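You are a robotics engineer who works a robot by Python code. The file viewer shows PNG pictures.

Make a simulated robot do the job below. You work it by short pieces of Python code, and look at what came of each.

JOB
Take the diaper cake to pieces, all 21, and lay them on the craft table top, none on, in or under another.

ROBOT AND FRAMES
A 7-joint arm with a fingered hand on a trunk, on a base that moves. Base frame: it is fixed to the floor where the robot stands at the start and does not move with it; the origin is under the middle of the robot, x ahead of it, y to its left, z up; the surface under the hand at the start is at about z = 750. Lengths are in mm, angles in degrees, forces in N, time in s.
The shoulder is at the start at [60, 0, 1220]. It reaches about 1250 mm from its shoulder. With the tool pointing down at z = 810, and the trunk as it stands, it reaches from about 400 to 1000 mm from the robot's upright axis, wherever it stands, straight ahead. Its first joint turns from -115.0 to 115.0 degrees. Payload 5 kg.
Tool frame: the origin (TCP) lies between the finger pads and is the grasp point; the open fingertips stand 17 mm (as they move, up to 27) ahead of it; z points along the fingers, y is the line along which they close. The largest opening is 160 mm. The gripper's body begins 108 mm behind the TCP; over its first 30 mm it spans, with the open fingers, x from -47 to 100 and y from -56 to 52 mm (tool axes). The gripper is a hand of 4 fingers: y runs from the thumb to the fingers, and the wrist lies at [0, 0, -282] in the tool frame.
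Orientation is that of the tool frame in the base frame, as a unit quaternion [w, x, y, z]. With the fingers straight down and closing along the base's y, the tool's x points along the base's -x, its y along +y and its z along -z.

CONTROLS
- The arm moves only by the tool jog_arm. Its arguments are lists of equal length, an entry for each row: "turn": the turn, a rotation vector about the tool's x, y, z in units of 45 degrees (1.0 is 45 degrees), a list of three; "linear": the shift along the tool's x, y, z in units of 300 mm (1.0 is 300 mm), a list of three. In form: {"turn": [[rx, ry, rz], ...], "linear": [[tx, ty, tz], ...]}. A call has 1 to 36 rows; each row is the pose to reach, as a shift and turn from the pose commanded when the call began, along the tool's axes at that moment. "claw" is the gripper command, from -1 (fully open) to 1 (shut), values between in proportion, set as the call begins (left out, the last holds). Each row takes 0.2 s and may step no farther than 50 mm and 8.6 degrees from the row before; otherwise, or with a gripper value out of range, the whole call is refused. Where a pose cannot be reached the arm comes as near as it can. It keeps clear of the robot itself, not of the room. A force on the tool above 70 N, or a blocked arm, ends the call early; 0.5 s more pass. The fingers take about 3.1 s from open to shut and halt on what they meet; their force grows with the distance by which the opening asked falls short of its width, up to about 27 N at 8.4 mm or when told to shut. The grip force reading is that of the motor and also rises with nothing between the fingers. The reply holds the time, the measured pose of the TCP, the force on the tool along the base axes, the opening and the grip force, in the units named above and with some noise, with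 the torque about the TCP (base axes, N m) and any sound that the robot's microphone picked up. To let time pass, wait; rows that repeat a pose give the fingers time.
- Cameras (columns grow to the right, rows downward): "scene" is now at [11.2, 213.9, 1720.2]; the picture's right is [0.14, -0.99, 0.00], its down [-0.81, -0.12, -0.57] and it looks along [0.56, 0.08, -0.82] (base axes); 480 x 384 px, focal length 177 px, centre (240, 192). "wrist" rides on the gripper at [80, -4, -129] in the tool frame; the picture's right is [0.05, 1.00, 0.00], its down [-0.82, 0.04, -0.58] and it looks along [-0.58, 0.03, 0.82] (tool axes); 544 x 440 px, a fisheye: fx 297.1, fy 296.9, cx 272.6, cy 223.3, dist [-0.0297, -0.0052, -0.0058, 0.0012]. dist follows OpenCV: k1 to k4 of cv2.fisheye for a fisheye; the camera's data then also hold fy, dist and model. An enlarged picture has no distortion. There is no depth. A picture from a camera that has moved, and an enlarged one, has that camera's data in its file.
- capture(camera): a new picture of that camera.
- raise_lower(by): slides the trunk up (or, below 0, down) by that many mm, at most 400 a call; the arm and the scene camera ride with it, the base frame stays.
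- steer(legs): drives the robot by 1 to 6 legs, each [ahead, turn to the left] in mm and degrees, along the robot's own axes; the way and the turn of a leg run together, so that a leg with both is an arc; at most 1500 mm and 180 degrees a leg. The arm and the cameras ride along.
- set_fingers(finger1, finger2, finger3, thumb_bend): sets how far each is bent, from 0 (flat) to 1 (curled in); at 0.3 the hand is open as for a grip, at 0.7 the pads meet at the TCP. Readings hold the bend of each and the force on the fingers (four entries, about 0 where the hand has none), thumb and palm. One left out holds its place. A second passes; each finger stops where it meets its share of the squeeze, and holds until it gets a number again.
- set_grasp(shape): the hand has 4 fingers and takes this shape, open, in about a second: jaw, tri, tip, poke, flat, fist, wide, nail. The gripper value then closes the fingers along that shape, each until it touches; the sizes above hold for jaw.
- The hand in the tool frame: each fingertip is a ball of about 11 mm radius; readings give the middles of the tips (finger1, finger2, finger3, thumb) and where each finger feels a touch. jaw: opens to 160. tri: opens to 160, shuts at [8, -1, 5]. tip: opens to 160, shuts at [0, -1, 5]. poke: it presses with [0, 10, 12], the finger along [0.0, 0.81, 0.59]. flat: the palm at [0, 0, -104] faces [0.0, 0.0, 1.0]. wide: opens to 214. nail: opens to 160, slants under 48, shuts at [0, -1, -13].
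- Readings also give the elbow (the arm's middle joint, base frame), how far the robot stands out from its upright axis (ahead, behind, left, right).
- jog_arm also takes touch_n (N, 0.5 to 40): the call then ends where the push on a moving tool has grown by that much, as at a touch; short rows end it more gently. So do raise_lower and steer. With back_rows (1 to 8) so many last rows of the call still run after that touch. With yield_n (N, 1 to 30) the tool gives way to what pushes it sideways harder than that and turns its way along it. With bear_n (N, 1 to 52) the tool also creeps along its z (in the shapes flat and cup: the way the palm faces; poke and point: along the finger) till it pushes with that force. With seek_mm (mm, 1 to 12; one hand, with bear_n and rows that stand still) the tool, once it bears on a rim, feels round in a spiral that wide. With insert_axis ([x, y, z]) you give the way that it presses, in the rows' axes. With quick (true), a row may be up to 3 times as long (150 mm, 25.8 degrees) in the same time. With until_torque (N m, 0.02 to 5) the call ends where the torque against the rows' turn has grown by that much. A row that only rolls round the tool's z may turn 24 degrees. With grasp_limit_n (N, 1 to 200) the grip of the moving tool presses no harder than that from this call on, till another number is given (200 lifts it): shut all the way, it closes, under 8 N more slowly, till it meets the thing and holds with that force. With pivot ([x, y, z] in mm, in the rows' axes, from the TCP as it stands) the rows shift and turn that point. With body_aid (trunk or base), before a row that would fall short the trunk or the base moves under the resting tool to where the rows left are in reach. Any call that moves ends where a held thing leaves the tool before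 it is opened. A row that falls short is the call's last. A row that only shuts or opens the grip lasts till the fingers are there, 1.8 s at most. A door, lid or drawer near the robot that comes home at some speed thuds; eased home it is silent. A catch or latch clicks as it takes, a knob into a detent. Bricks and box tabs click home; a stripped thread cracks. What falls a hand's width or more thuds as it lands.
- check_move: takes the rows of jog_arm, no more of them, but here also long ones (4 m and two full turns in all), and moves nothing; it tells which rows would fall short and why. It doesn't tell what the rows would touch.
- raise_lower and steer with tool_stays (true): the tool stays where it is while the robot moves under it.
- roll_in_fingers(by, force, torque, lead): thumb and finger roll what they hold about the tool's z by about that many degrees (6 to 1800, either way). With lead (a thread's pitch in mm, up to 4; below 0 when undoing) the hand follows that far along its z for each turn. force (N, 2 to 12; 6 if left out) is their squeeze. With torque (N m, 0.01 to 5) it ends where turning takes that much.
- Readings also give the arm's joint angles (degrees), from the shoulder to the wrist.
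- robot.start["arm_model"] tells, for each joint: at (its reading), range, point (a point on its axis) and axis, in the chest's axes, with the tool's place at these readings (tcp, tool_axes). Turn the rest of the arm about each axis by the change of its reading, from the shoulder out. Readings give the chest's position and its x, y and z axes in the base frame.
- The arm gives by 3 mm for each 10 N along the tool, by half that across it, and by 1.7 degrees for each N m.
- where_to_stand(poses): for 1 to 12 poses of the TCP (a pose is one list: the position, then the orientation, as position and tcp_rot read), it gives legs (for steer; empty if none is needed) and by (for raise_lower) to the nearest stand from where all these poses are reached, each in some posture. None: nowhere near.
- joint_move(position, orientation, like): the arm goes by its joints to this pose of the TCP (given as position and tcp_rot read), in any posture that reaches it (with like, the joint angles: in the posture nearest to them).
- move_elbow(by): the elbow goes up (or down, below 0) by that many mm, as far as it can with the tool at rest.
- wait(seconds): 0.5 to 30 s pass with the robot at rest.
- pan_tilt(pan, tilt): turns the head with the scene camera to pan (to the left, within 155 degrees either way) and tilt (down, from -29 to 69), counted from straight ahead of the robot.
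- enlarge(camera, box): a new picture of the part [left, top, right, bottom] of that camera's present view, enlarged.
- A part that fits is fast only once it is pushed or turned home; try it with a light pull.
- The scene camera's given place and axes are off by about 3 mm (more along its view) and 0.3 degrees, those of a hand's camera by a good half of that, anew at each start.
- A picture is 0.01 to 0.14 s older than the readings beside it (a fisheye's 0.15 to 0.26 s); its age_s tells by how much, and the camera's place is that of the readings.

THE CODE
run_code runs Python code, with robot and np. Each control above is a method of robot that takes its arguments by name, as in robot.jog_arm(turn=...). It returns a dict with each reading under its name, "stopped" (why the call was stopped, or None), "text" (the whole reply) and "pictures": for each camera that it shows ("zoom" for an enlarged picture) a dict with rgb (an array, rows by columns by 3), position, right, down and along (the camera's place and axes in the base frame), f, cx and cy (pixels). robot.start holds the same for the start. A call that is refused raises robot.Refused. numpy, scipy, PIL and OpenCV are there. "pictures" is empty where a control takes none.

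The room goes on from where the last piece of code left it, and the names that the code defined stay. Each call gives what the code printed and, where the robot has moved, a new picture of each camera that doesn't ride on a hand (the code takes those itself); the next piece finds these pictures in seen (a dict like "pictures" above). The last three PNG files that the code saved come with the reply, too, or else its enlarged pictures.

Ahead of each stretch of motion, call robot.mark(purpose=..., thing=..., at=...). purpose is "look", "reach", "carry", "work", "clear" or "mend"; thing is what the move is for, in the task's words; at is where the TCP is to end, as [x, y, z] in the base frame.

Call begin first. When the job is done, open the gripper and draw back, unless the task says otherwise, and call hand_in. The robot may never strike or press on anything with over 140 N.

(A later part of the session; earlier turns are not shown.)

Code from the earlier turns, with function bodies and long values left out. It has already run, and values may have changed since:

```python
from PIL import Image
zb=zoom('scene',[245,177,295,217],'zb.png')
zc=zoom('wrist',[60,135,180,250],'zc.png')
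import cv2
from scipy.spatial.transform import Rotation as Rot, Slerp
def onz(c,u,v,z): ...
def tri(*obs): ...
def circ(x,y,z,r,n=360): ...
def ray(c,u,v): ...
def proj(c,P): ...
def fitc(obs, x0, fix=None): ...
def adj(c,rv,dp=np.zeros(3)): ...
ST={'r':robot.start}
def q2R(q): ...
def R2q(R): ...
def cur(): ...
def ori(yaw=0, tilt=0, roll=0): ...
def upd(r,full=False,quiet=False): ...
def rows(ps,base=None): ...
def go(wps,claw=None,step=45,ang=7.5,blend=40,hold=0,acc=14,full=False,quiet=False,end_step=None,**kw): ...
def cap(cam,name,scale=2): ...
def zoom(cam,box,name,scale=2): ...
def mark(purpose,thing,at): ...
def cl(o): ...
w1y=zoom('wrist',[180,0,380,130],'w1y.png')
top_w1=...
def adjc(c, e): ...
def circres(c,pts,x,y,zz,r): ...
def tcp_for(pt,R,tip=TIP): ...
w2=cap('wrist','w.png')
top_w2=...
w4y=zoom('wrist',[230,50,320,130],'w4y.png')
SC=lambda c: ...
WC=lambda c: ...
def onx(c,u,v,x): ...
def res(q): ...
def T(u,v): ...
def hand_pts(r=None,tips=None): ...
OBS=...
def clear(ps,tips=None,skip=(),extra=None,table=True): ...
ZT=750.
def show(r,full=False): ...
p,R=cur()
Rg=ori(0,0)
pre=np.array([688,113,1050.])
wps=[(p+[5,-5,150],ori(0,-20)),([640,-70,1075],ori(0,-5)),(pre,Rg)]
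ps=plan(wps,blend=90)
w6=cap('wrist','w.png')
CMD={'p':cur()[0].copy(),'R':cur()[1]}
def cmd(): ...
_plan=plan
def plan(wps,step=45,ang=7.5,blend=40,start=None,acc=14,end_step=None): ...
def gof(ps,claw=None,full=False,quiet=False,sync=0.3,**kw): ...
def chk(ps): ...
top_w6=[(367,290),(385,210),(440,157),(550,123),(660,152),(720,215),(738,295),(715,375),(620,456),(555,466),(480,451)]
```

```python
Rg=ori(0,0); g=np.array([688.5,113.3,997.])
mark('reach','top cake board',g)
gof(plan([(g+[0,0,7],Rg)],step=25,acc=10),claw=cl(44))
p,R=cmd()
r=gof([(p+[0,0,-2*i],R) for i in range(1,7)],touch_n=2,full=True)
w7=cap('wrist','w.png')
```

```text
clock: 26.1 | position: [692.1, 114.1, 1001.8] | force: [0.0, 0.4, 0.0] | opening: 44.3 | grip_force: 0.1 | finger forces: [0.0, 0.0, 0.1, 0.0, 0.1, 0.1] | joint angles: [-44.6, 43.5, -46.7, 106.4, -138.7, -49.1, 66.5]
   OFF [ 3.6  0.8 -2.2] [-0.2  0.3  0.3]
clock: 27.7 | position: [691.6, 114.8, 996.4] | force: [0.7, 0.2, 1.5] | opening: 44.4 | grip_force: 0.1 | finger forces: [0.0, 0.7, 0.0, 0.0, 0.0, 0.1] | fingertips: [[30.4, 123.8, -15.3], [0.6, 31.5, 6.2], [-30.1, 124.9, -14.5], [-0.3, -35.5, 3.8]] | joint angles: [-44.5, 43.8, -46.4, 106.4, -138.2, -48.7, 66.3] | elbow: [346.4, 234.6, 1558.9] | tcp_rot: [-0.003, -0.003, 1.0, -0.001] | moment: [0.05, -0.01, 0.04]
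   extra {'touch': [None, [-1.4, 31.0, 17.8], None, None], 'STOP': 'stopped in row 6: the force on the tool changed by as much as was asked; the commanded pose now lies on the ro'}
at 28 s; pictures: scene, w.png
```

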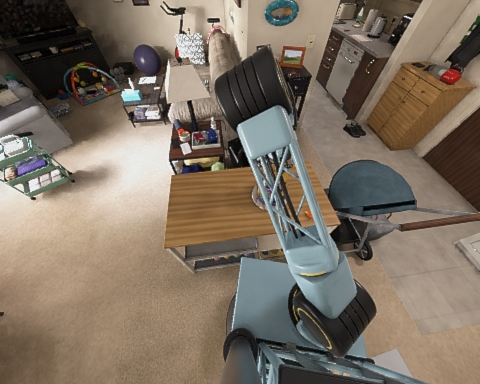

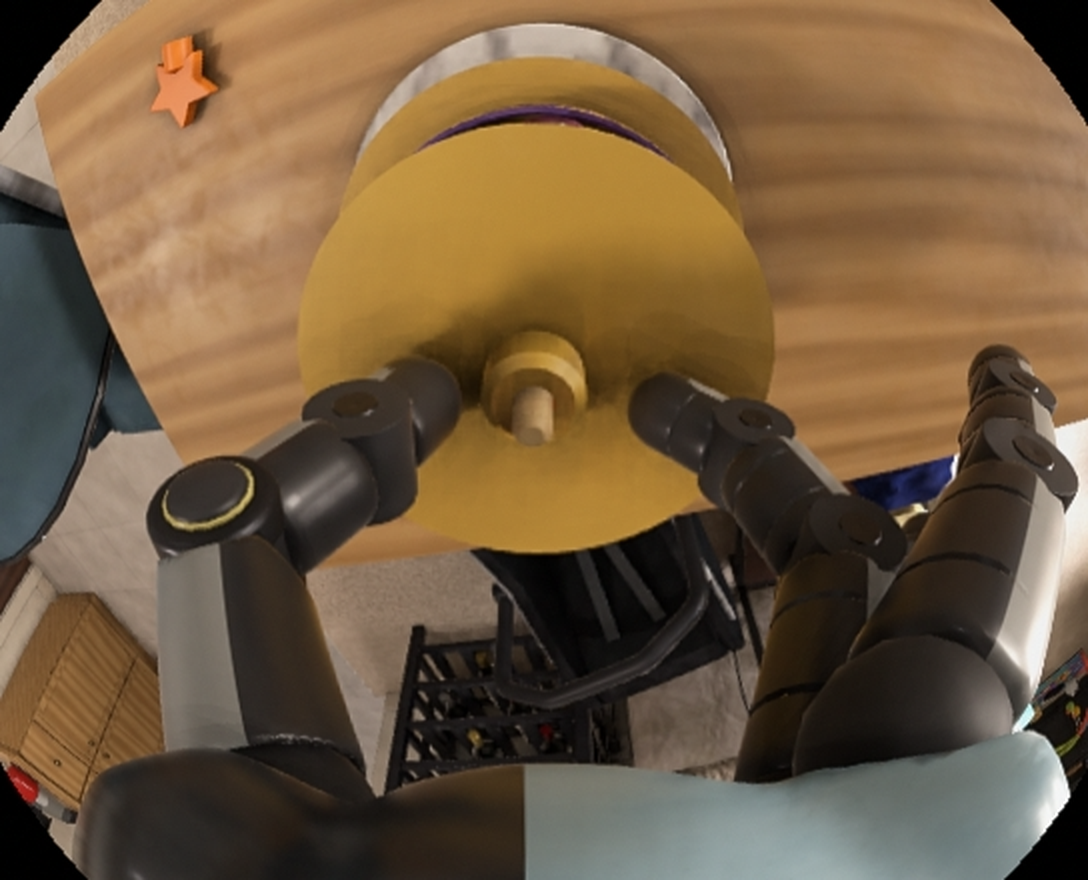

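```python
p,R=cmd(); pm,_=cur()
q=p+np.array([688.9,113.8,996.6])-pm
r=gof([(q,R)]*5,claw=1,grasp_limit_n=14,full=True)
w7=cap('wrist','w7.png')
```

```text
clock: 29.1 | position: [688.7, 114.3, 995.8] | force: [-0.5, 0.2, 1.2] | opening: 25.2 | grip_force: 14.2 | finger forces: [0.0, 3.7, 0.0, 0.0, 4.6, 0.0] | fingertips: [[30.4, 123.8, -15.3], [0.1, 20.7, 5.8], [-31.1, 124.0, -14.2], [-1.0, -25.5, 4.0]] | joint angles: [-44.7, 43.6, -46.6, 106.8, -138.3, -48.5, 66.2] | elbow: [340.5, 234.4, 1557.9] | tcp_rot: [-0.003, -0.003, 1.0, -0.002] | moment: [-0.03, -0.02, 0.02]
   extra {'mean force': [-0.18, -0.4, 0.83], 'touch': [None, [-2.2, 12.0, 5.3], None, [-1.5, -18.0, 8.2]]}
at 29 s; pictures: scene, w7.png
```

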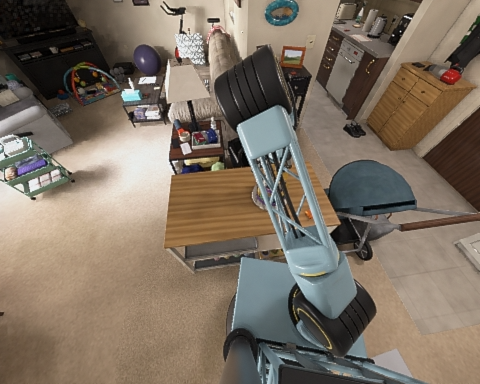

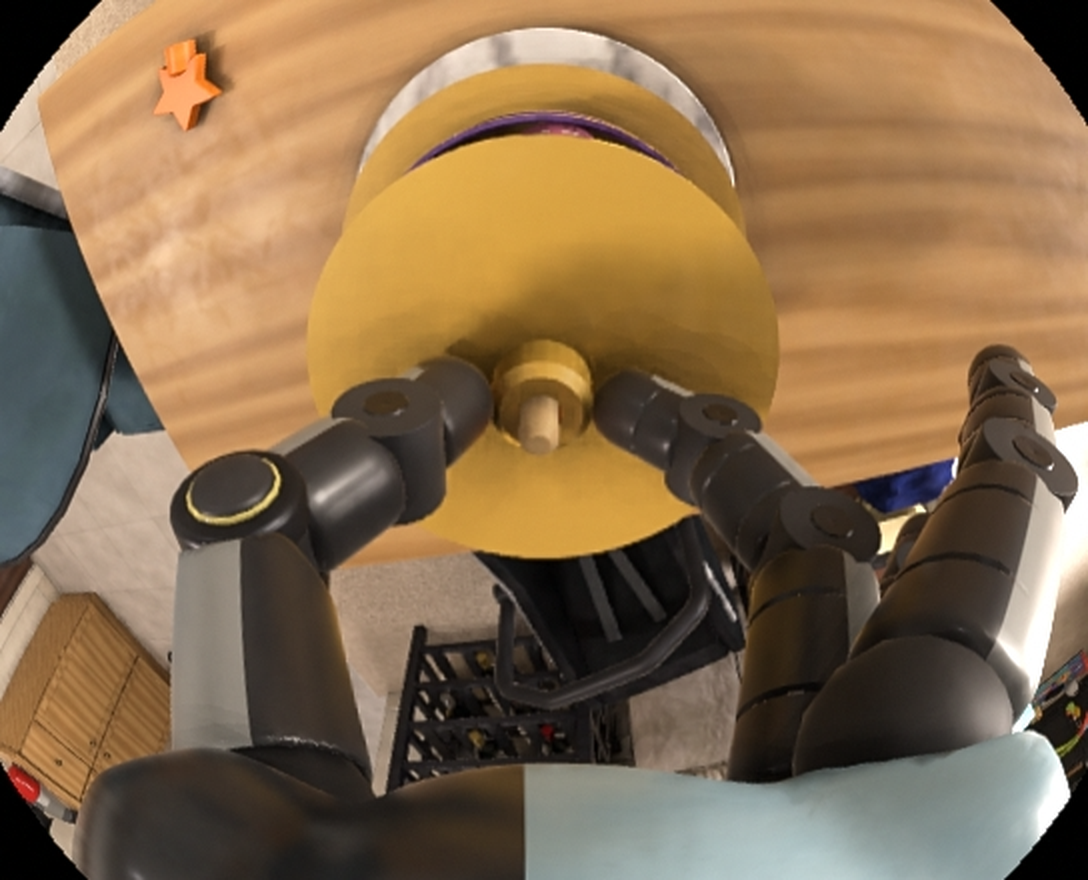

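```python
p,R=cmd()
mark('carry','top cake board',np.r_[T(905,380),ZT+22])
r=gof(plan([(p+[0,0,55],R)],step=12,acc=5),full=True)
w8=cap('wrist','w7.png')
```

```text
clock: 30.9 | position: [687.4, 113.9, 1050.1] | force: [-0.6, 0.0, -0.5] | opening: 23.8 | grip_force: 13.5 | finger forces: [0.0, 11.5, 0.1, 0.0, 11.3, 0.0] | fingertips: [[29.4, 96.0, 4.0], [-0.5, 19.9, 6.5], [-29.9, 97.7, 3.5], [0.1, -24.5, 4.1]] | joint angles: [-47.3, 40.2, -50.4, 105.9, -141.7, -52.9, 68.6] | elbow: [320.9, 229.2, 1580.5] | tcp_rot: [-0.003, -0.003, 1.0, -0.002] | moment: [0.0, 0.03, 0.05]
   extra {'touch': [None, [-1.2, 12.3, 6.3], None, [-0.3, -14.7, 6.3]]}
at 31 s; pictures: scene, w7.png
```

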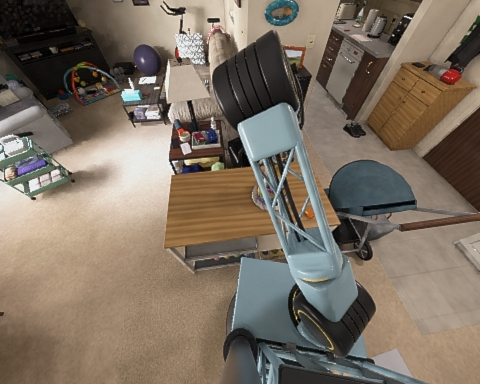

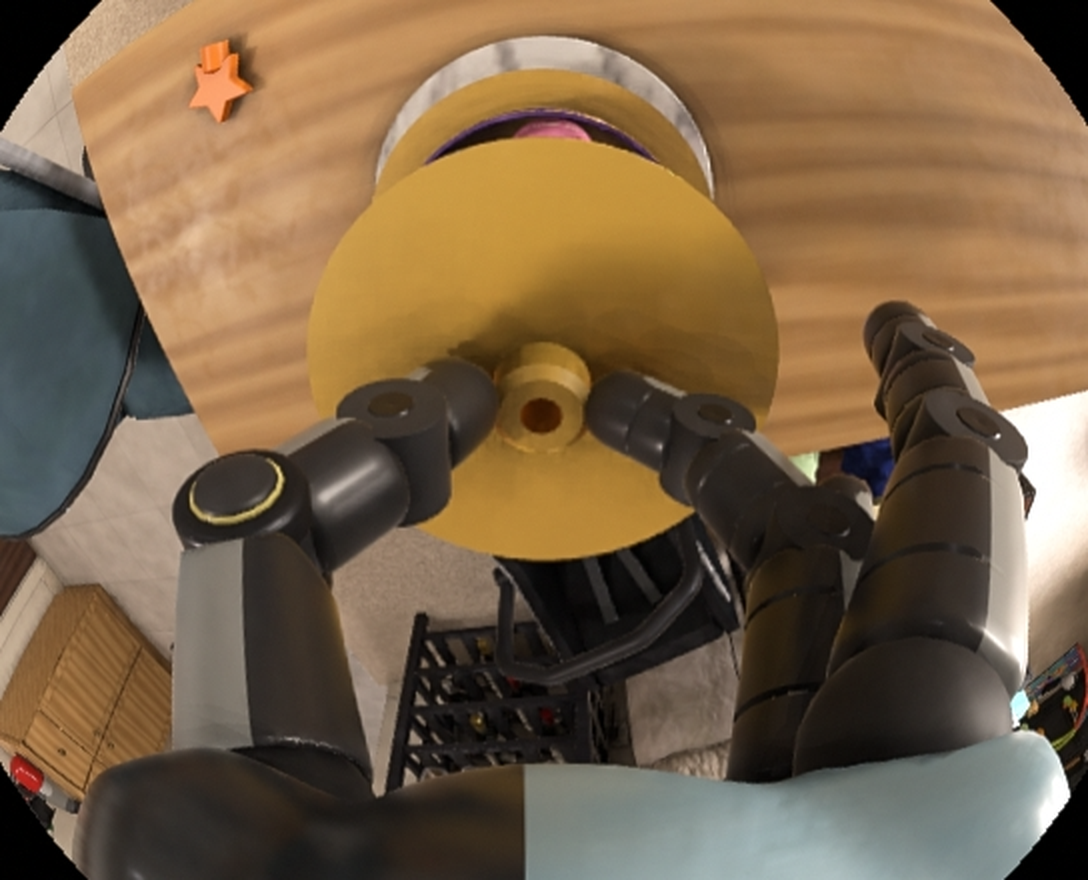

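```python
def touch_down(dist,stepmm=3,n=2,**kw):
    p,R=cmd(); k=int(np.ceil(dist/stepmm))
    return gof([(p+[0,0,-dist*i/k],R) for i in range(1,k+1)],touch_n=n,**kw)
xy=T(905,410); Rp=ori(-10,0)
wps=[(np.r_[xy,1050],Rp),(np.r_[xy,784],Rp)]
ps=plan(wps,step=40,blend=110,acc=10)
ex=[[70*np.cos(a),70*np.sin(a),20,3] for a in np.linspace(0,6.28,16)]+[[0,0,20,3]]
print(clear(ps,extra=ex)); chk(ps)
gof(ps)
touch_down(21,full=True)
w8=cap('wrist','w7.png')
s7=zoom('scene',[240,150,345,234],'s.png')
```

```text
{'dowel': (13, 2, 57), 'table': (11, 15, 55)}
16 every row is in reach
clock: 34.7 | position: [900.2, -76.7, 782.8] | force: [0.0, -0.5, -0.3] | opening: 24.5 | grip_force: 6.1 | finger forces: [0.0, 4.7, 0.0, 0.1, 4.9, 0.1] | joint angles: [-14.3, 76.3, -40.2, 64.7, -129.8, -55.2, 69.0]
   extra {'touch': [None, [-1.9, 13.9, 7.2], None, [-0.9, -15.0, 7.2]]}
clock: 36.2 | position: [901.5, -77.2, 773.3] | force: [-0.2, 0.7, 2.4] | opening: 25.5 | grip_force: 8.1 | finger forces: [0.0, 6.7, 0.1, 0.0, 7.2, 0.1] | fingertips: [[30.2, 95.3, 5.4], [0.3, 21.0, 5.8], [-29.6, 95.3, 5.2], [-0.1, -23.8, 3.4]] | joint angles: [-14.3, 77.2, -40.2, 64.0, -129.5, -55.0, 69.2] | elbow: [546.8, 93.1, 1298.3] | tcp_rot: [0.001, 0.087, 0.996, 0.001] | moment: [-0.04, -0.01, -0.03]
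   extra {'touch': [None, [-1.3, 13.2, 5.8], None, [0.2, -14.8, 8.0]], 'STOP': 'stopped in row 5: the force on the tool changed by as much as was asked; the commanded pose now lies on the ro'}
at 36 s; pictures: scene, w7.png, s.png
```

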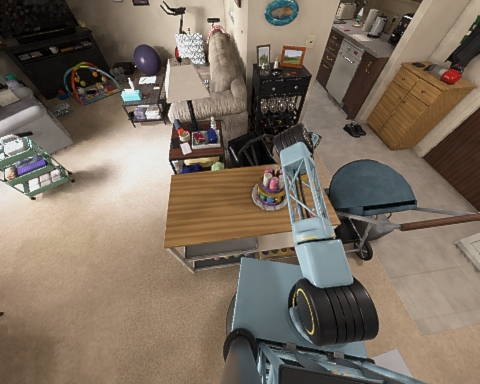

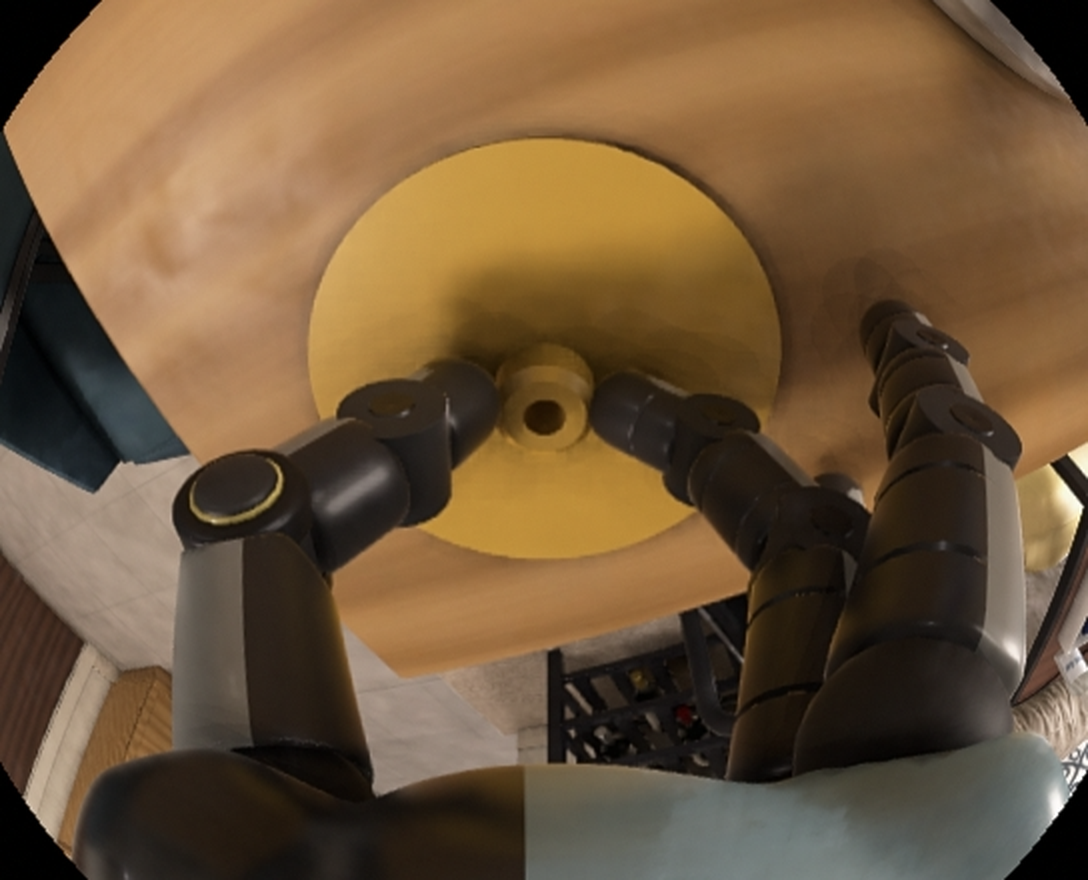

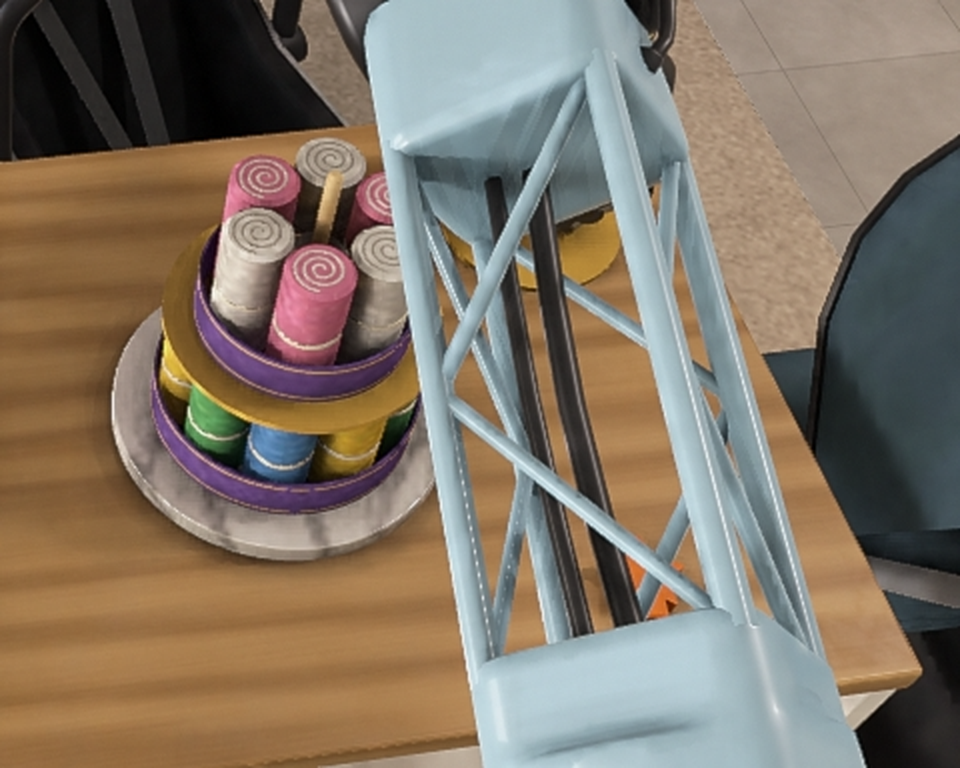

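```python
s8=zoom('scene',[254,163,294,195],'s.png')
bands={'green':[(300,358),(325,388),(360,404),(400,402),(424,390)],'blue':[(428,415),(445,447),(500,468),(545,455),(558,438)],'yel':[(572,414),(600,436),(640,447),(680,436),(699,415)],'yelL':[(245,260),(270,285),(303,296)]}
bw={'blue':[(555,420),(600,418),(640,445),(660,485)],'green':[(688,468),(740,472),(775,500),(787,535)],'yelL':[(775,570),(815,572),(850,598),(866,640)]}
for zz in(812,817,822):
  for k in bands:
    q,e=fitc([(SC(zb),bands[k])],[640,110,zz,21.5],{2:zz,3:21.5}) if k!='yelL' else fitc([(SC(zb),bands[k])],[680,175,zz,21.5],{2:zz,3:21.5})
    print(zz,k,q,e,'ang',np.degrees(np.arctan2(q[1]-112,q[0]-688.5)).round(1),'rad',np.hypot(q[1]-112,q[0]-688.5).round(1))
for k,x0 in (('blue',[625,110]),('green',[640,150]),('yelL',[680,175])):
    q,e=fitc([(SC(zb),bands[k]),(WC(zc),bw[k])],x0+[817,21.5]); print(k,q,e,'ang',np.degrees(np.arctan2(q[1]-112,q[0]-688.5)).round(1),'rad',np.hypot(q[1]-112,q[0]-688.5).round(1))
```

```text
812 green [643.5 155.3 812.   21.5] 0.73 ang 136.1 rad 62.4
812 blue [625.7 113.9 812.   21.5] 0.19 ang 178.3 rad 62.8
812 yel [640.   70.5 812.   21.5] 0.45 ang -139.5 rad 63.9
812 yelL [683.7 178.9 812.   21.5] 0.12 ang 94.1 rad 67.0
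817 green [640.2 155.6 817.   21.5] 0.69 ang 137.9 rad 65.0
817 blue [622.5 114.5 817.   21.5] 0.17 ang 177.9 rad 66.0
817 yel [636.7  71.3 817.   21.5] 0.41 ang -141.9 rad 65.9
817 yelL [680.1 179.  817.   21.5] 0.11 ang 97.1 rad 67.5
822 green [636.9 155.9 822.   21.5] 0.65 ang 139.6 rad 67.7
822 blue [619.3 115.  822.   21.5] 0.18 ang 177.5 rad 69.3
822 yel [633.4  72.1 822.   21.5] 0.37 ang -144.1 rad 68.0
822 yelL [676.6 179.1 822.   21.5] 0.1 ang 100.1 rad 68.2
blue [622.9 114.3 816.8  21.6] 0.27 ang 177.9 rad 65.6
green [641.6 155.4 817.1  22.8] 0.34 ang 137.2 rad 63.9
yelL [678.5 179.  822.3  22.3] 0.97 ang 98.5 rad 67.7
at 36 s; pictures: s.png
```

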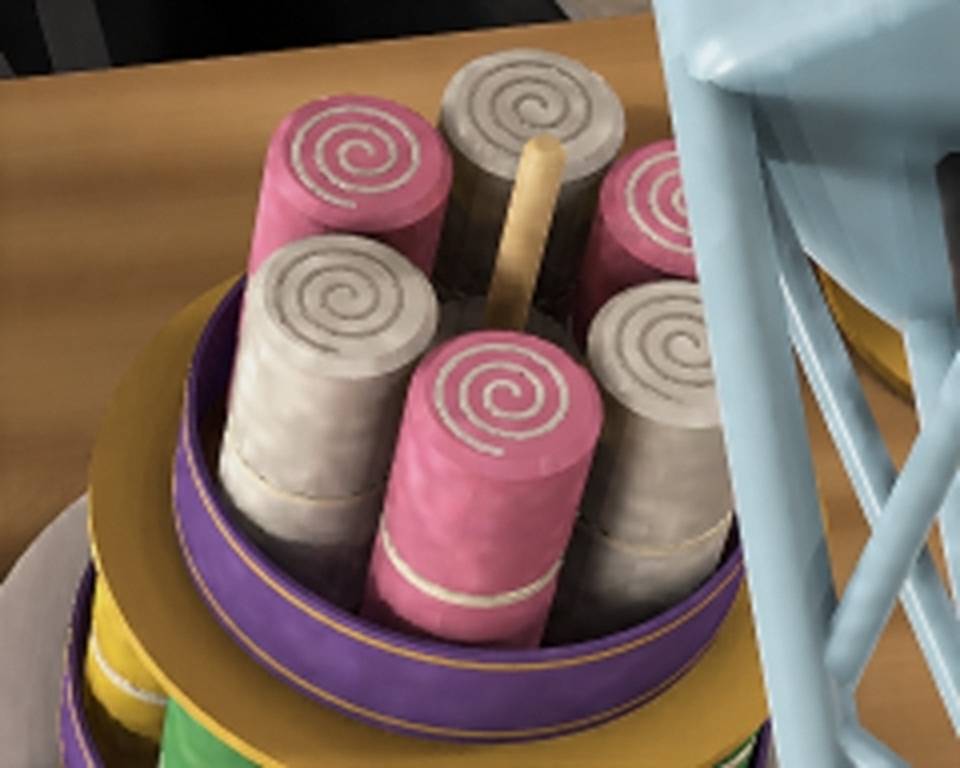

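```python
OBS['topboard']=(901,-77,70,750,755); OBS['star']=(585,-138,40,750,772); OBS['upper']=(688.5,112,76,872,975); OBS['dowel']=(688.5,112,4,975,1008)
p,R=cmd()
mark('clear','top cake board',p+[0,0,60])
look=np.array([745,105,1075.])
wps=[(p+[0,0,120],R),([830,10,1075],ori(0,0)),(look,ori(0,0))]
ps=[(p+[0,0,1],R),(p+[0,0,2],R)]+plan(wps,blend=[70,90],start=(p+[0,0,2],R))
print(clear(ps,skip=('topboard',)))
gof(ps[:7],claw=cl(50),grasp_limit_n=200,sync=0) if False else None
gof(ps+[ps[-1]],claw=cl(50),grasp_limit_n=200,full=True)
w9=cap('wrist','w.png')
w9z=zoom('wrist',[200,10,360,170],'w2z.png')
```

```text
{'table': (8, 0, 38)}
clock: 40.7 | position: [746.3, 107.1, 1076.0] | force: [-0.7, 1.2, 0.6] | opening: 49.7 | grip_force: 0.1 | finger forces: [0.0, 0.0, 0.0, 0.0, 0.0, 0.1] | fingertips: [[30.2, 125.3, -14.9], [-0.7, 35.2, 6.6], [-30.0, 122.0, -12.4], [0.4, -37.3, 3.9]] | joint angles: [-43.2, 43.2, -50.6, 96.0, -141.8, -59.3, 69.8] | elbow: [346.5, 223.6, 1563.3] | tcp_rot: [0.002, 0.0, 1.0, 0.001] | moment: [-0.01, 0.04, -0.01]
at 41 s; pictures: scene, w.png, w2z.png
```

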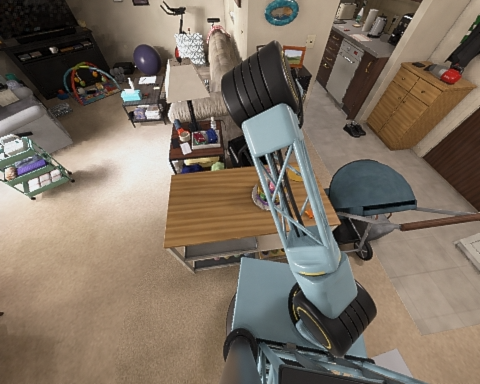

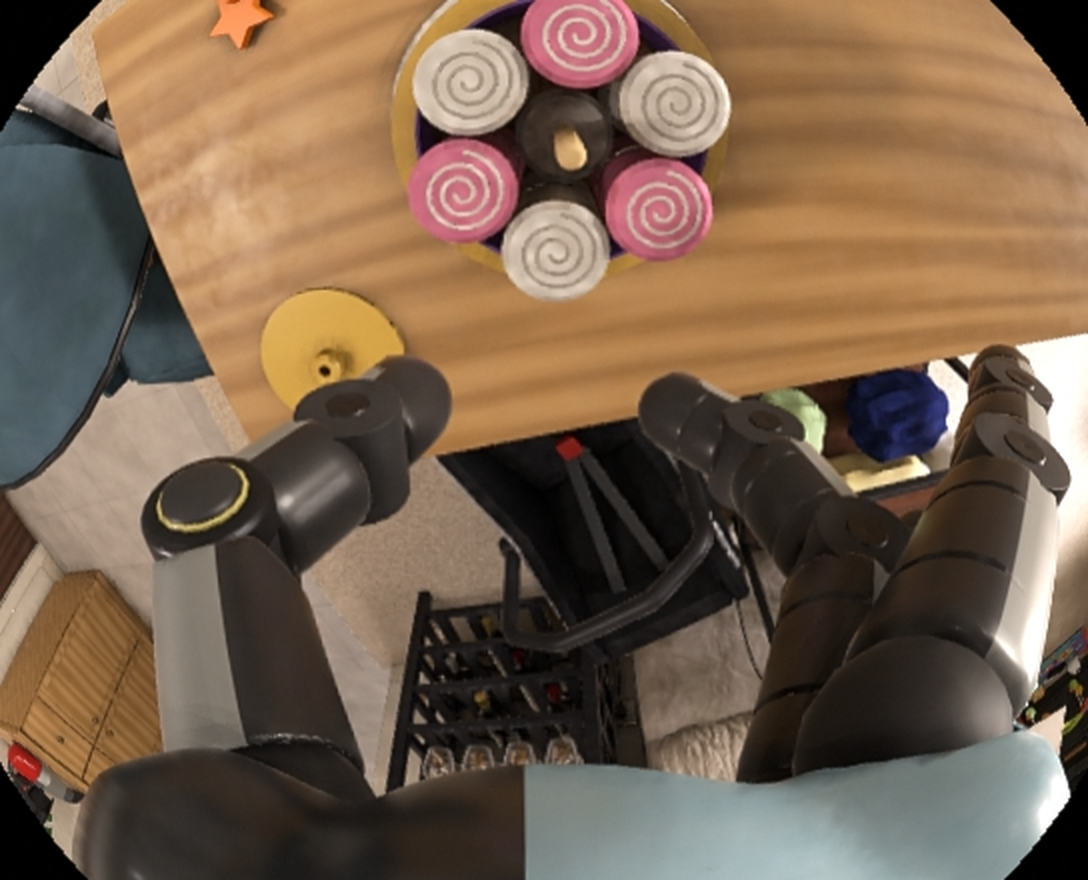

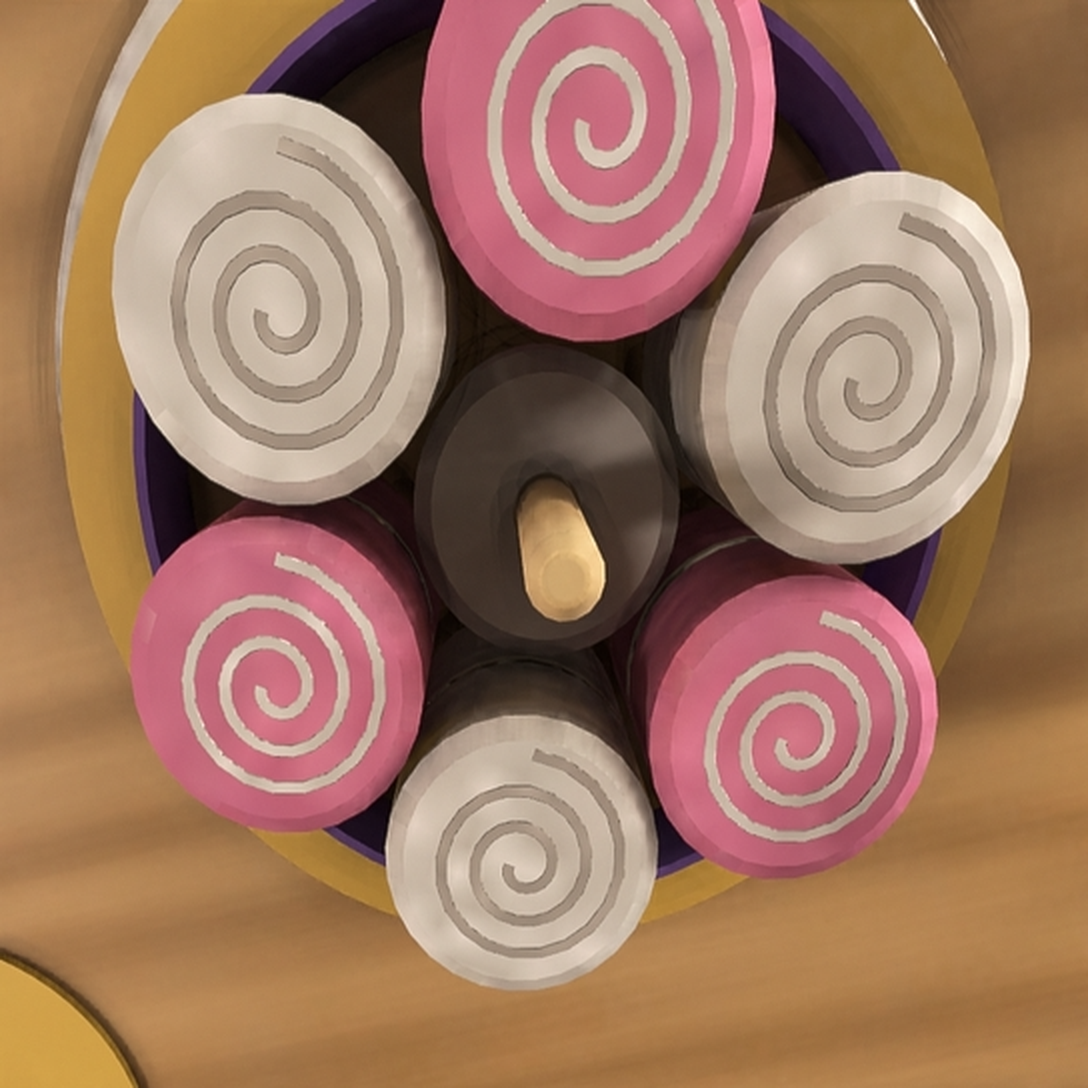

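```python
def topdown(c,cx,cy,z,half=90,ppm=5):
    n=int(2*half*ppm); g=(np.arange(n)+0.5)/ppm-half
    # image: up = +x, left = +y
    X=cx-g[:,None]+0*g[None,:]; Y=cy-g[None,:]+0*g[:,None]
    cc=dict(c); cc['s']=1
    uv=proj(cc,np.stack([X.ravel(),Y.ravel(),np.full(n*n,z)],1)).astype(np.float32)
    im=cv2.remap(np.ascontiguousarray(c['rgb']),uv[:,0].reshape(n,n),uv[:,1].reshape(n,n),cv2.INTER_CUBIC)
    to=lambda x,y:(int(round(((cy-y)+half)*ppm-0.5)),int(round(((cx-x)+half)*ppm-0.5)))
    return im,to
from scipy.ndimage import map_coordinates, gaussian_filter
def fit_top(c,x,y,z,r=21.5,search=5,freer=False):
    cc=dict(c); cc['s']=1
    img=np.stack([gaussian_filter(c['rgb'][...,k].astype(float),0.7) for k in range(3)],-1)
    a=np.linspace(0,2*np.pi,72,endpoint=False); D=np.stack([np.cos(a),np.sin(a),0*a],1)
    def samp(P):
        uv=proj(cc,P); return np.stack([map_coordinates(img[...,k],[uv[:,1],uv[:,0]],order=1,mode='nearest') for k in range(3)],1)
    def score(x,y,r):
        C=np.array([x,y,z]); i=samp(C+D*(r-0.7)); o=samp(C+D*(r+0.7))
        return np.mean(np.minimum(np.linalg.norm(i-o,axis=1),60))
    best=(x,y,r)
    for st,n in((1.0,search),(0.25,4)):
        cand=[(best[0]+i*st,best[1]+j*st,best[2]+k*st/2) for i in range(-n,n+1) for j in range(-n,n+1) for k in ((-2,-1,0,1,2) if freer else (0,))]
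        sc=[score(*q) for q in cand]; best=cand[int(np.argmax(sc))]
    return np.array(best),max(sc)
AX=np.array([688.5,112.])
up={}
for ang in (178,118,58,-2,-62,-122):
    x,y=AX+46*np.array([np.cos(np.radians(ang)),np.sin(np.radians(ang))])
    q,sc=fit_top(w9,x,y,972,freer=True); up[ang]=q; print(ang,q,round(sc,1),np.hypot(*(q[:2]-AX)).round(1))
im,to=topdown(w9,*AX,972)
for q in up.values(): cv2.circle(im,to(*q[:2]),int(q[2]*5),(0,255,255),1)
Image.fromarray(im).save('td.png')
core_w=[(416,505),(440,405),(490,358),(545,344),(620,372),(668,440),(678,505),(650,595),(600,640),(540,651),(470,622),(430,565)]
print('core',fitc([(w9z,core_w),(SC(s8),[(445,305),(470,297),(560,325)])],[688,112,935,20]))
for zz in(920,930,940,950):print(fitc([(w9z,core_w)],[688,112,935,20],{2:zz}))
p,R=cur(); 
def toolpt(c,u,v,x):
    o,d=ray(c,u,v); o=R.inv().apply(o-p); d=R.inv().apply(d); return o+d*(x-o[0])/d[0]
print('f2',toolpt(w9,770,418,12),toolpt(w9,868,527,12),'th',toolpt(w9,346,403,14),toolpt(w9,203,495,16),'f1',toolpt(w9,1010,372,42),toolpt(w9,1018,443,42))
```

```text
178 [643.5 115.4  22.1] 46.5 45.1
118 [667.7 153.9  22.1] 60.0 46.8
58 [713.4 152.   21.8] 48.7 47.1
-2 [734.  111.4  21.8] 55.9 45.5
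-62 [709.8  73.4  21.8] 47.0 44.1
-122 [664.4  75.2  21.5] 60.0 44.0
core (array([689.3, 114.1, 927.9,  22.1]), 0.8)
(array([690.1, 114.8, 920. ,  22.7]), 0.36)
(array([689.2, 114.4, 930. ,  21.9]), 0.34)
(array([688.3, 114. , 940. ,  21.1]), 0.33)
(array([687.4, 113.6, 950. ,  20.3]), 0.32)
f2 [ 12.   53.5 -16.2] [ 12.   63.3 -54.5] th [ 14. -44. -21.] [ 16.  -62.4 -57.1] f1 [ 42.  102.4 -38. ] [ 42.   78.2 -67.5]
at 41 s; pictures: td.png
```

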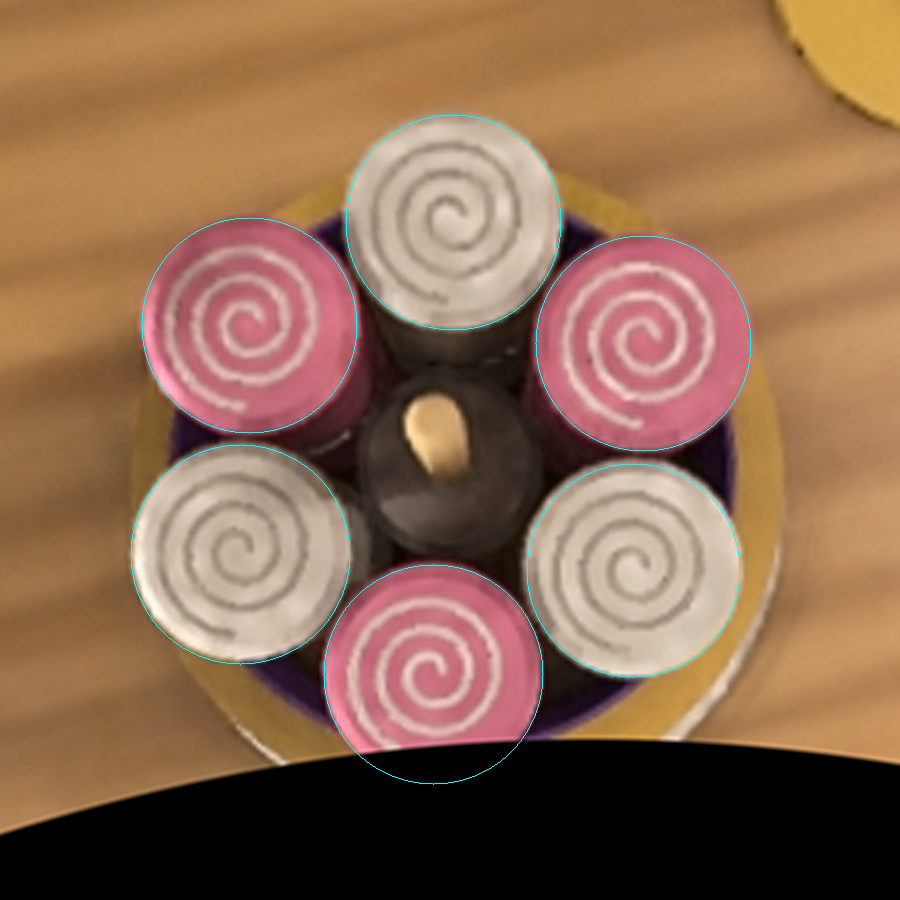

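```python
def hand2(o):
    h=o/2; S=[]
    def seg(a,b,ra,rb,n=4):
        for t in np.linspace(0,1,n): S.append(list(np.array(a)+(np.array(b)-np.array(a))*t)+[ra+(rb-ra)*t])
    seg((0,h+10,6),(0,h+28,-16),11,13); seg((0,h+28,-16),(0,.7*h+46,-54),13,14); seg((0,.7*h+46,-54),(0,45,-105),14,15)
    seg((0,-h-12.5,4),(0,-h-22,-21),12,14); seg((0,-h-22,-21),(0,-.7*h-45,-57),14,17); seg((0,-.7*h-45,-57),(0,-40,-105),17,18)
    for x in(-30,30):
        for y,z in((95,5),(103,1),(116,-7),(125,-15),(85,-22),(102,-38),(72,-58),(78,-68)): S.append([x,y,z,11.5])
    for x in(-35,0,35):
        for y in(-40,0,40):
            for z in(-120,-160): S.append([x,y,z,18])
    for z in(-190,-230,-282): S.append([0,0,z,55])
    S+= [[80,-4,-129,24],[60,0,-150,22]]
    return np.array(S)
def clear(ps,o=50,skip=(),extra=None,table=True,lim=30,H=None):
    H=hand2(o) if H is None else H
    if extra is not None: H=np.vstack([H,extra])
    out={}
    for i,(p,R) in enumerate(ps):
        X=p+R.apply(H[:,:3])
        for k,(x,y,r,z0,z1) in OBS.items():
            if k in skip: continue
            dr=np.hypot(X[:,0]-x,X[:,1]-y)-r; dz=np.maximum(X[:,2]-z1,z0-X[:,2])
            d=np.where((dr>0)&(dz>0),np.hypot(dr,dz),np.maximum(dr,dz))-H[:,3]
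            if k not in out or d.min()<out[k][0]: out[k]=(round(float(d.min()),1),i,int(d.argmin()))
        if table:
            d=X[:,2]-H[:,3]-ZT
            if 'table' not in out or d.min()<out['table'][0]: out['table']=(round(float(d.min())),i,int(d.argmin()))
    return {k:v for k,v in out.items() if v[0]<lim}
def dense(ps,k=3):
    out=[]; prev=cmd()
    for q in ps:
        sl=Slerp([0,1],Rot.concatenate([prev[1],q[1]]))
        for t in np.arange(1,k+1)/k: out.append((prev[0]+(q[0]-prev[0])*t,sl(t)))
        prev=q
    return out
del OBS['upper']
for a,q in up.items(): OBS[f'U{a}']=(q[0],q[1],22,872,974)
OBS['core']=(689,113,22,872,929); OBS['uring']=(689,113,76,872,899); OBS['dowel']=(689,113,4,929,1008)
Rg=ori(-2.4,0); c0=up[178][:2]+10.5*np.array([-0.999,0.042])
g=tcp_for(np.r_[c0,964],Rg,[0,-1.3,5]); print(g)
print(clear([(g,Rg)],o=50,skip=('U178',)))
pre=g+[0,0,35]
ps=plan([([660,113,1065],Rg),(pre,Rg)],blend=50); print(clear(dense(ps)))
mark('reach','pink diaper roll, upper tier',g)
gof(ps+[ps[-1]],claw=cl(50))
wa=cap('wrist','w.png')
for a in (178,118,-122): print(a,up[a],fit_top(wa,*up[a][:2],972,22))
```

```text
[633.1 117.1 969. ]
{'U118': (-0.6, 0, 1), 'U-122': (-1.7, 0, 13)}
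{'U178': (17.7, 17, 0), 'U118': (15.5, 17, 0), 'U-122': (16.3, 17, 12)}
clock: 42.4 | position: [630.3, 117.7, 1005.3] | force: [0.6, 0.2, -0.5] | opening: 49.7 | grip_force: 0.1 | finger forces: [0.0, 0.0, 0.0, 0.0, 0.1, 0.0] | joint angles: [-50.0, 38.9, -49.4, 115.3, -137.6, -45.6, 67.5]
178 [643.5 115.4  22.1] (array([640.8, 113.4,  22. ]), np.float64(42.743719285148174))
118 [667.7 153.9  22.1] (array([665.7, 151.1,  22. ]), np.float64(37.8877133430671))
-122 [664.4  75.2  21.5] (array([662.4,  73. ,  22. ]), np.float64(27.272053755118762))
at 42 s; pictures: scene, w.png
```

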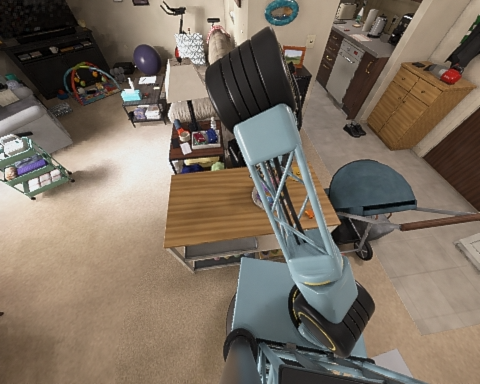

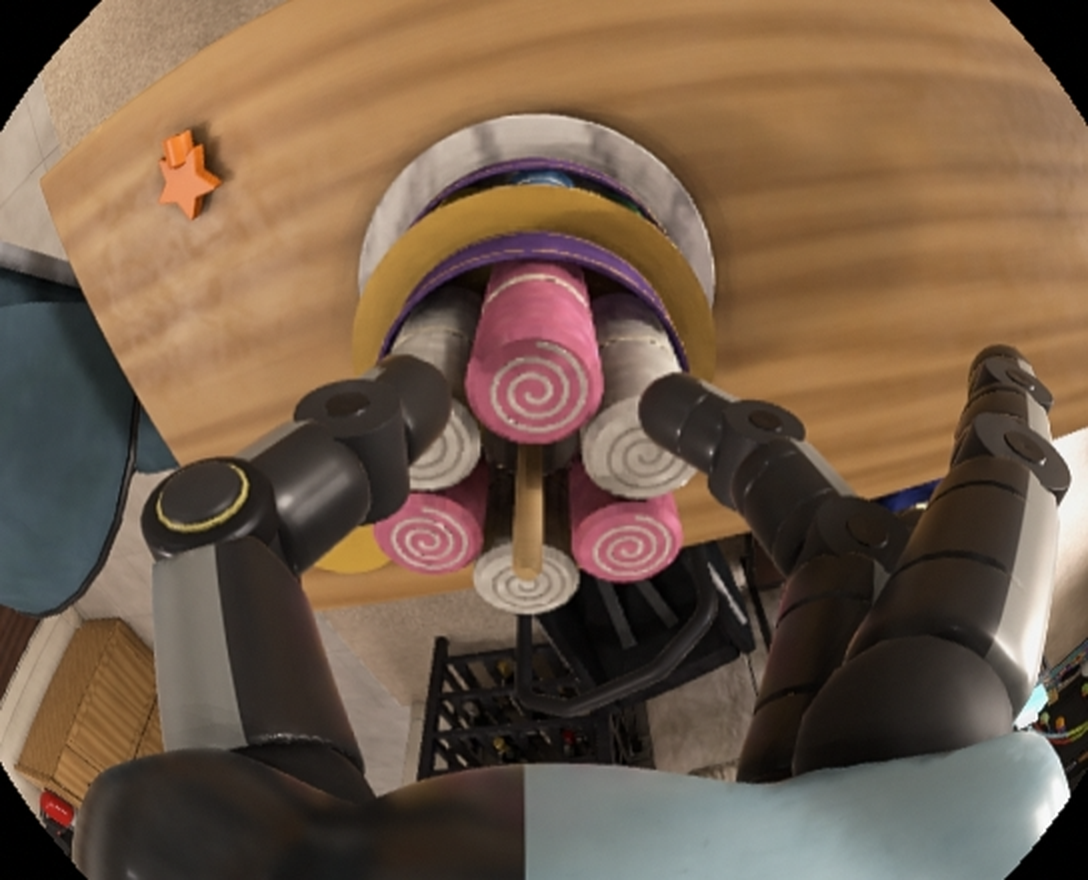

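```python
print(wa['position'],wa['age_s'])
wb=cap('wrist','w.png'); print(wb['position'],wb['age_s'], np.abs(wb['rgb'].astype(int)-wa['rgb']).mean())
for zz in (968,970,972):
  for a in (178,118,-122,58,-62,-2): print(zz,a,fit_top(w9,*up[a][:2],zz,22)[0],fit_top(wb,*up[a][:2],zz,22)[0])
im,to=topdown(wb,*AX,972)
for q in up.values(): cv2.circle(im,to(*q[:2]),int(q[2]*5),(0,255,255),1)
Image.fromarray(im).save('td.png'); print(cmd()[0],cur()[0],ST['r']['tcp_rot'])
```

```text
[ 551.4  115.3 1133.6] 0.254
[ 551.4  115.3 1133.6] 0.254 6.270178810160428
968 178 [644.  115.4  22. ] [643.5 112.6  22. ]
968 118 [667.9 154.1  22. ] [668.7 151.9  22. ]
968 -122 [664.4  74.7  22. ] [665.9  73.2  22. ]
968 58 [714.4 152.8  22. ] [714.4 150.   22. ]
968 -62 [710.6  72.9  22. ] [711.3  71.6  22. ]
968 -2 [735.5 111.6  22. ] [735.2 109.6  22. ]
970 178 [643.8 115.4  22. ] [642.  113.1  22. ]
970 118 [667.9 153.9  22. ] [667.2 151.6  22. ]
970 -122 [664.4  75.2  22. ] [663.9  73.   22. ]
970 58 [713.9 152.3  22. ] [711.4 149.5  22. ]
970 -62 [710.3  73.1  22. ] [709.6  72.1  22. ]
970 -2 [734.5 111.4  22. ] [733.2 109.9  22. ]
972 178 [643.5 115.4  22. ] [640.5 113.4  22. ]
972 118 [667.9 153.6  22. ] [665.7 151.1  22. ]
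972 -122 [664.9  75.5  22. ] [662.4  73.   22. ]
972 58 [713.4 151.8  22. ] [709.9 149.3  22. ]
972 -62 [709.8  73.4  22. ] [708.1  72.6  22. ]
972 -2 [734.  111.4  22. ] [730.7 110.4  22. ]
[ 632.3  117.3 1004.4] [ 630.3  117.7 1005.3] [-0.001, 0.021, 1.0, 0.003]
at 42 s; pictures: w.png, td.png
```

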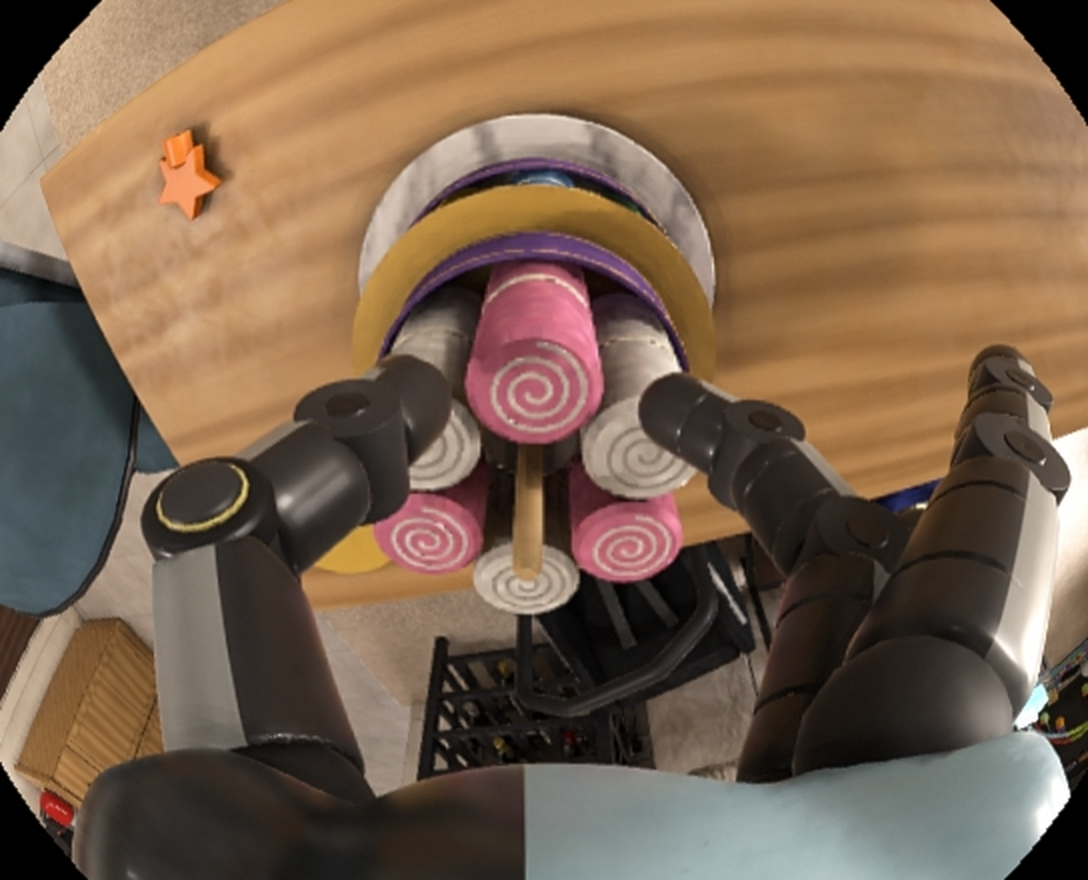

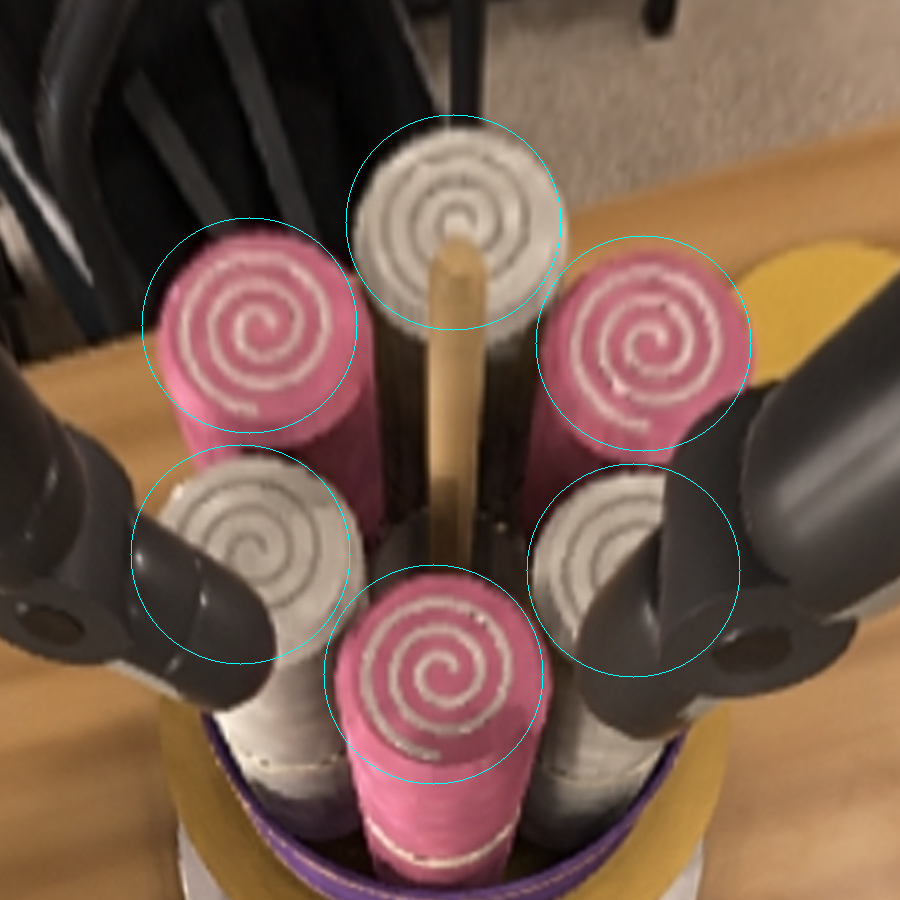

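```python
for a in up: up[a]=fit_top(wb,*up[a][:2],968.5,22)[0]
for a,q in up.items(): OBS[f'U{a}']=(q[0],q[1],22,872,973)
c0=up[178][:2]+10.5*np.array([-0.999,0.04]); g=tcp_for(np.r_[c0,962],Rg,[0,-1.3,5]); print(g)
p,R=cmd(); pm,_=cur(); gc=g+0.5*(p-pm)
ps=[(np.r_[p[:2]+(gc-p)[:2]*min(1,i/3),p[2]+(gc[2]-p[2])*i/8],Rg) for i in range(1,9)]
r=gof(ps,touch_n=4,full=True)
wa=cap('wrist','w.png')
```

```text
[632.8 114.3 967. ]
clock: 44.5 | position: [635.1, 114.2, 967.8] | force: [-1.3, -0.6, 0.6] | opening: 49.7 | grip_force: 0.1 | finger forces: [0.0, 0.1, 0.1, 0.1, 0.0, 0.0] | fingertips: [[30.2, 125.3, -14.9], [-0.7, 35.2, 6.6], [-30.0, 122.0, -12.4], [0.4, -37.3, 3.9]] | joint angles: [-47.7, 42.2, -46.7, 115.4, -134.3, -42.6, 64.9] | elbow: [325.8, 243.9, 1570.0] | tcp_rot: [0.0, 0.021, 1.0, -0.002] | moment: [0.02, -0.01, 0.02]
at 45 s; pictures: scene, w.png
```

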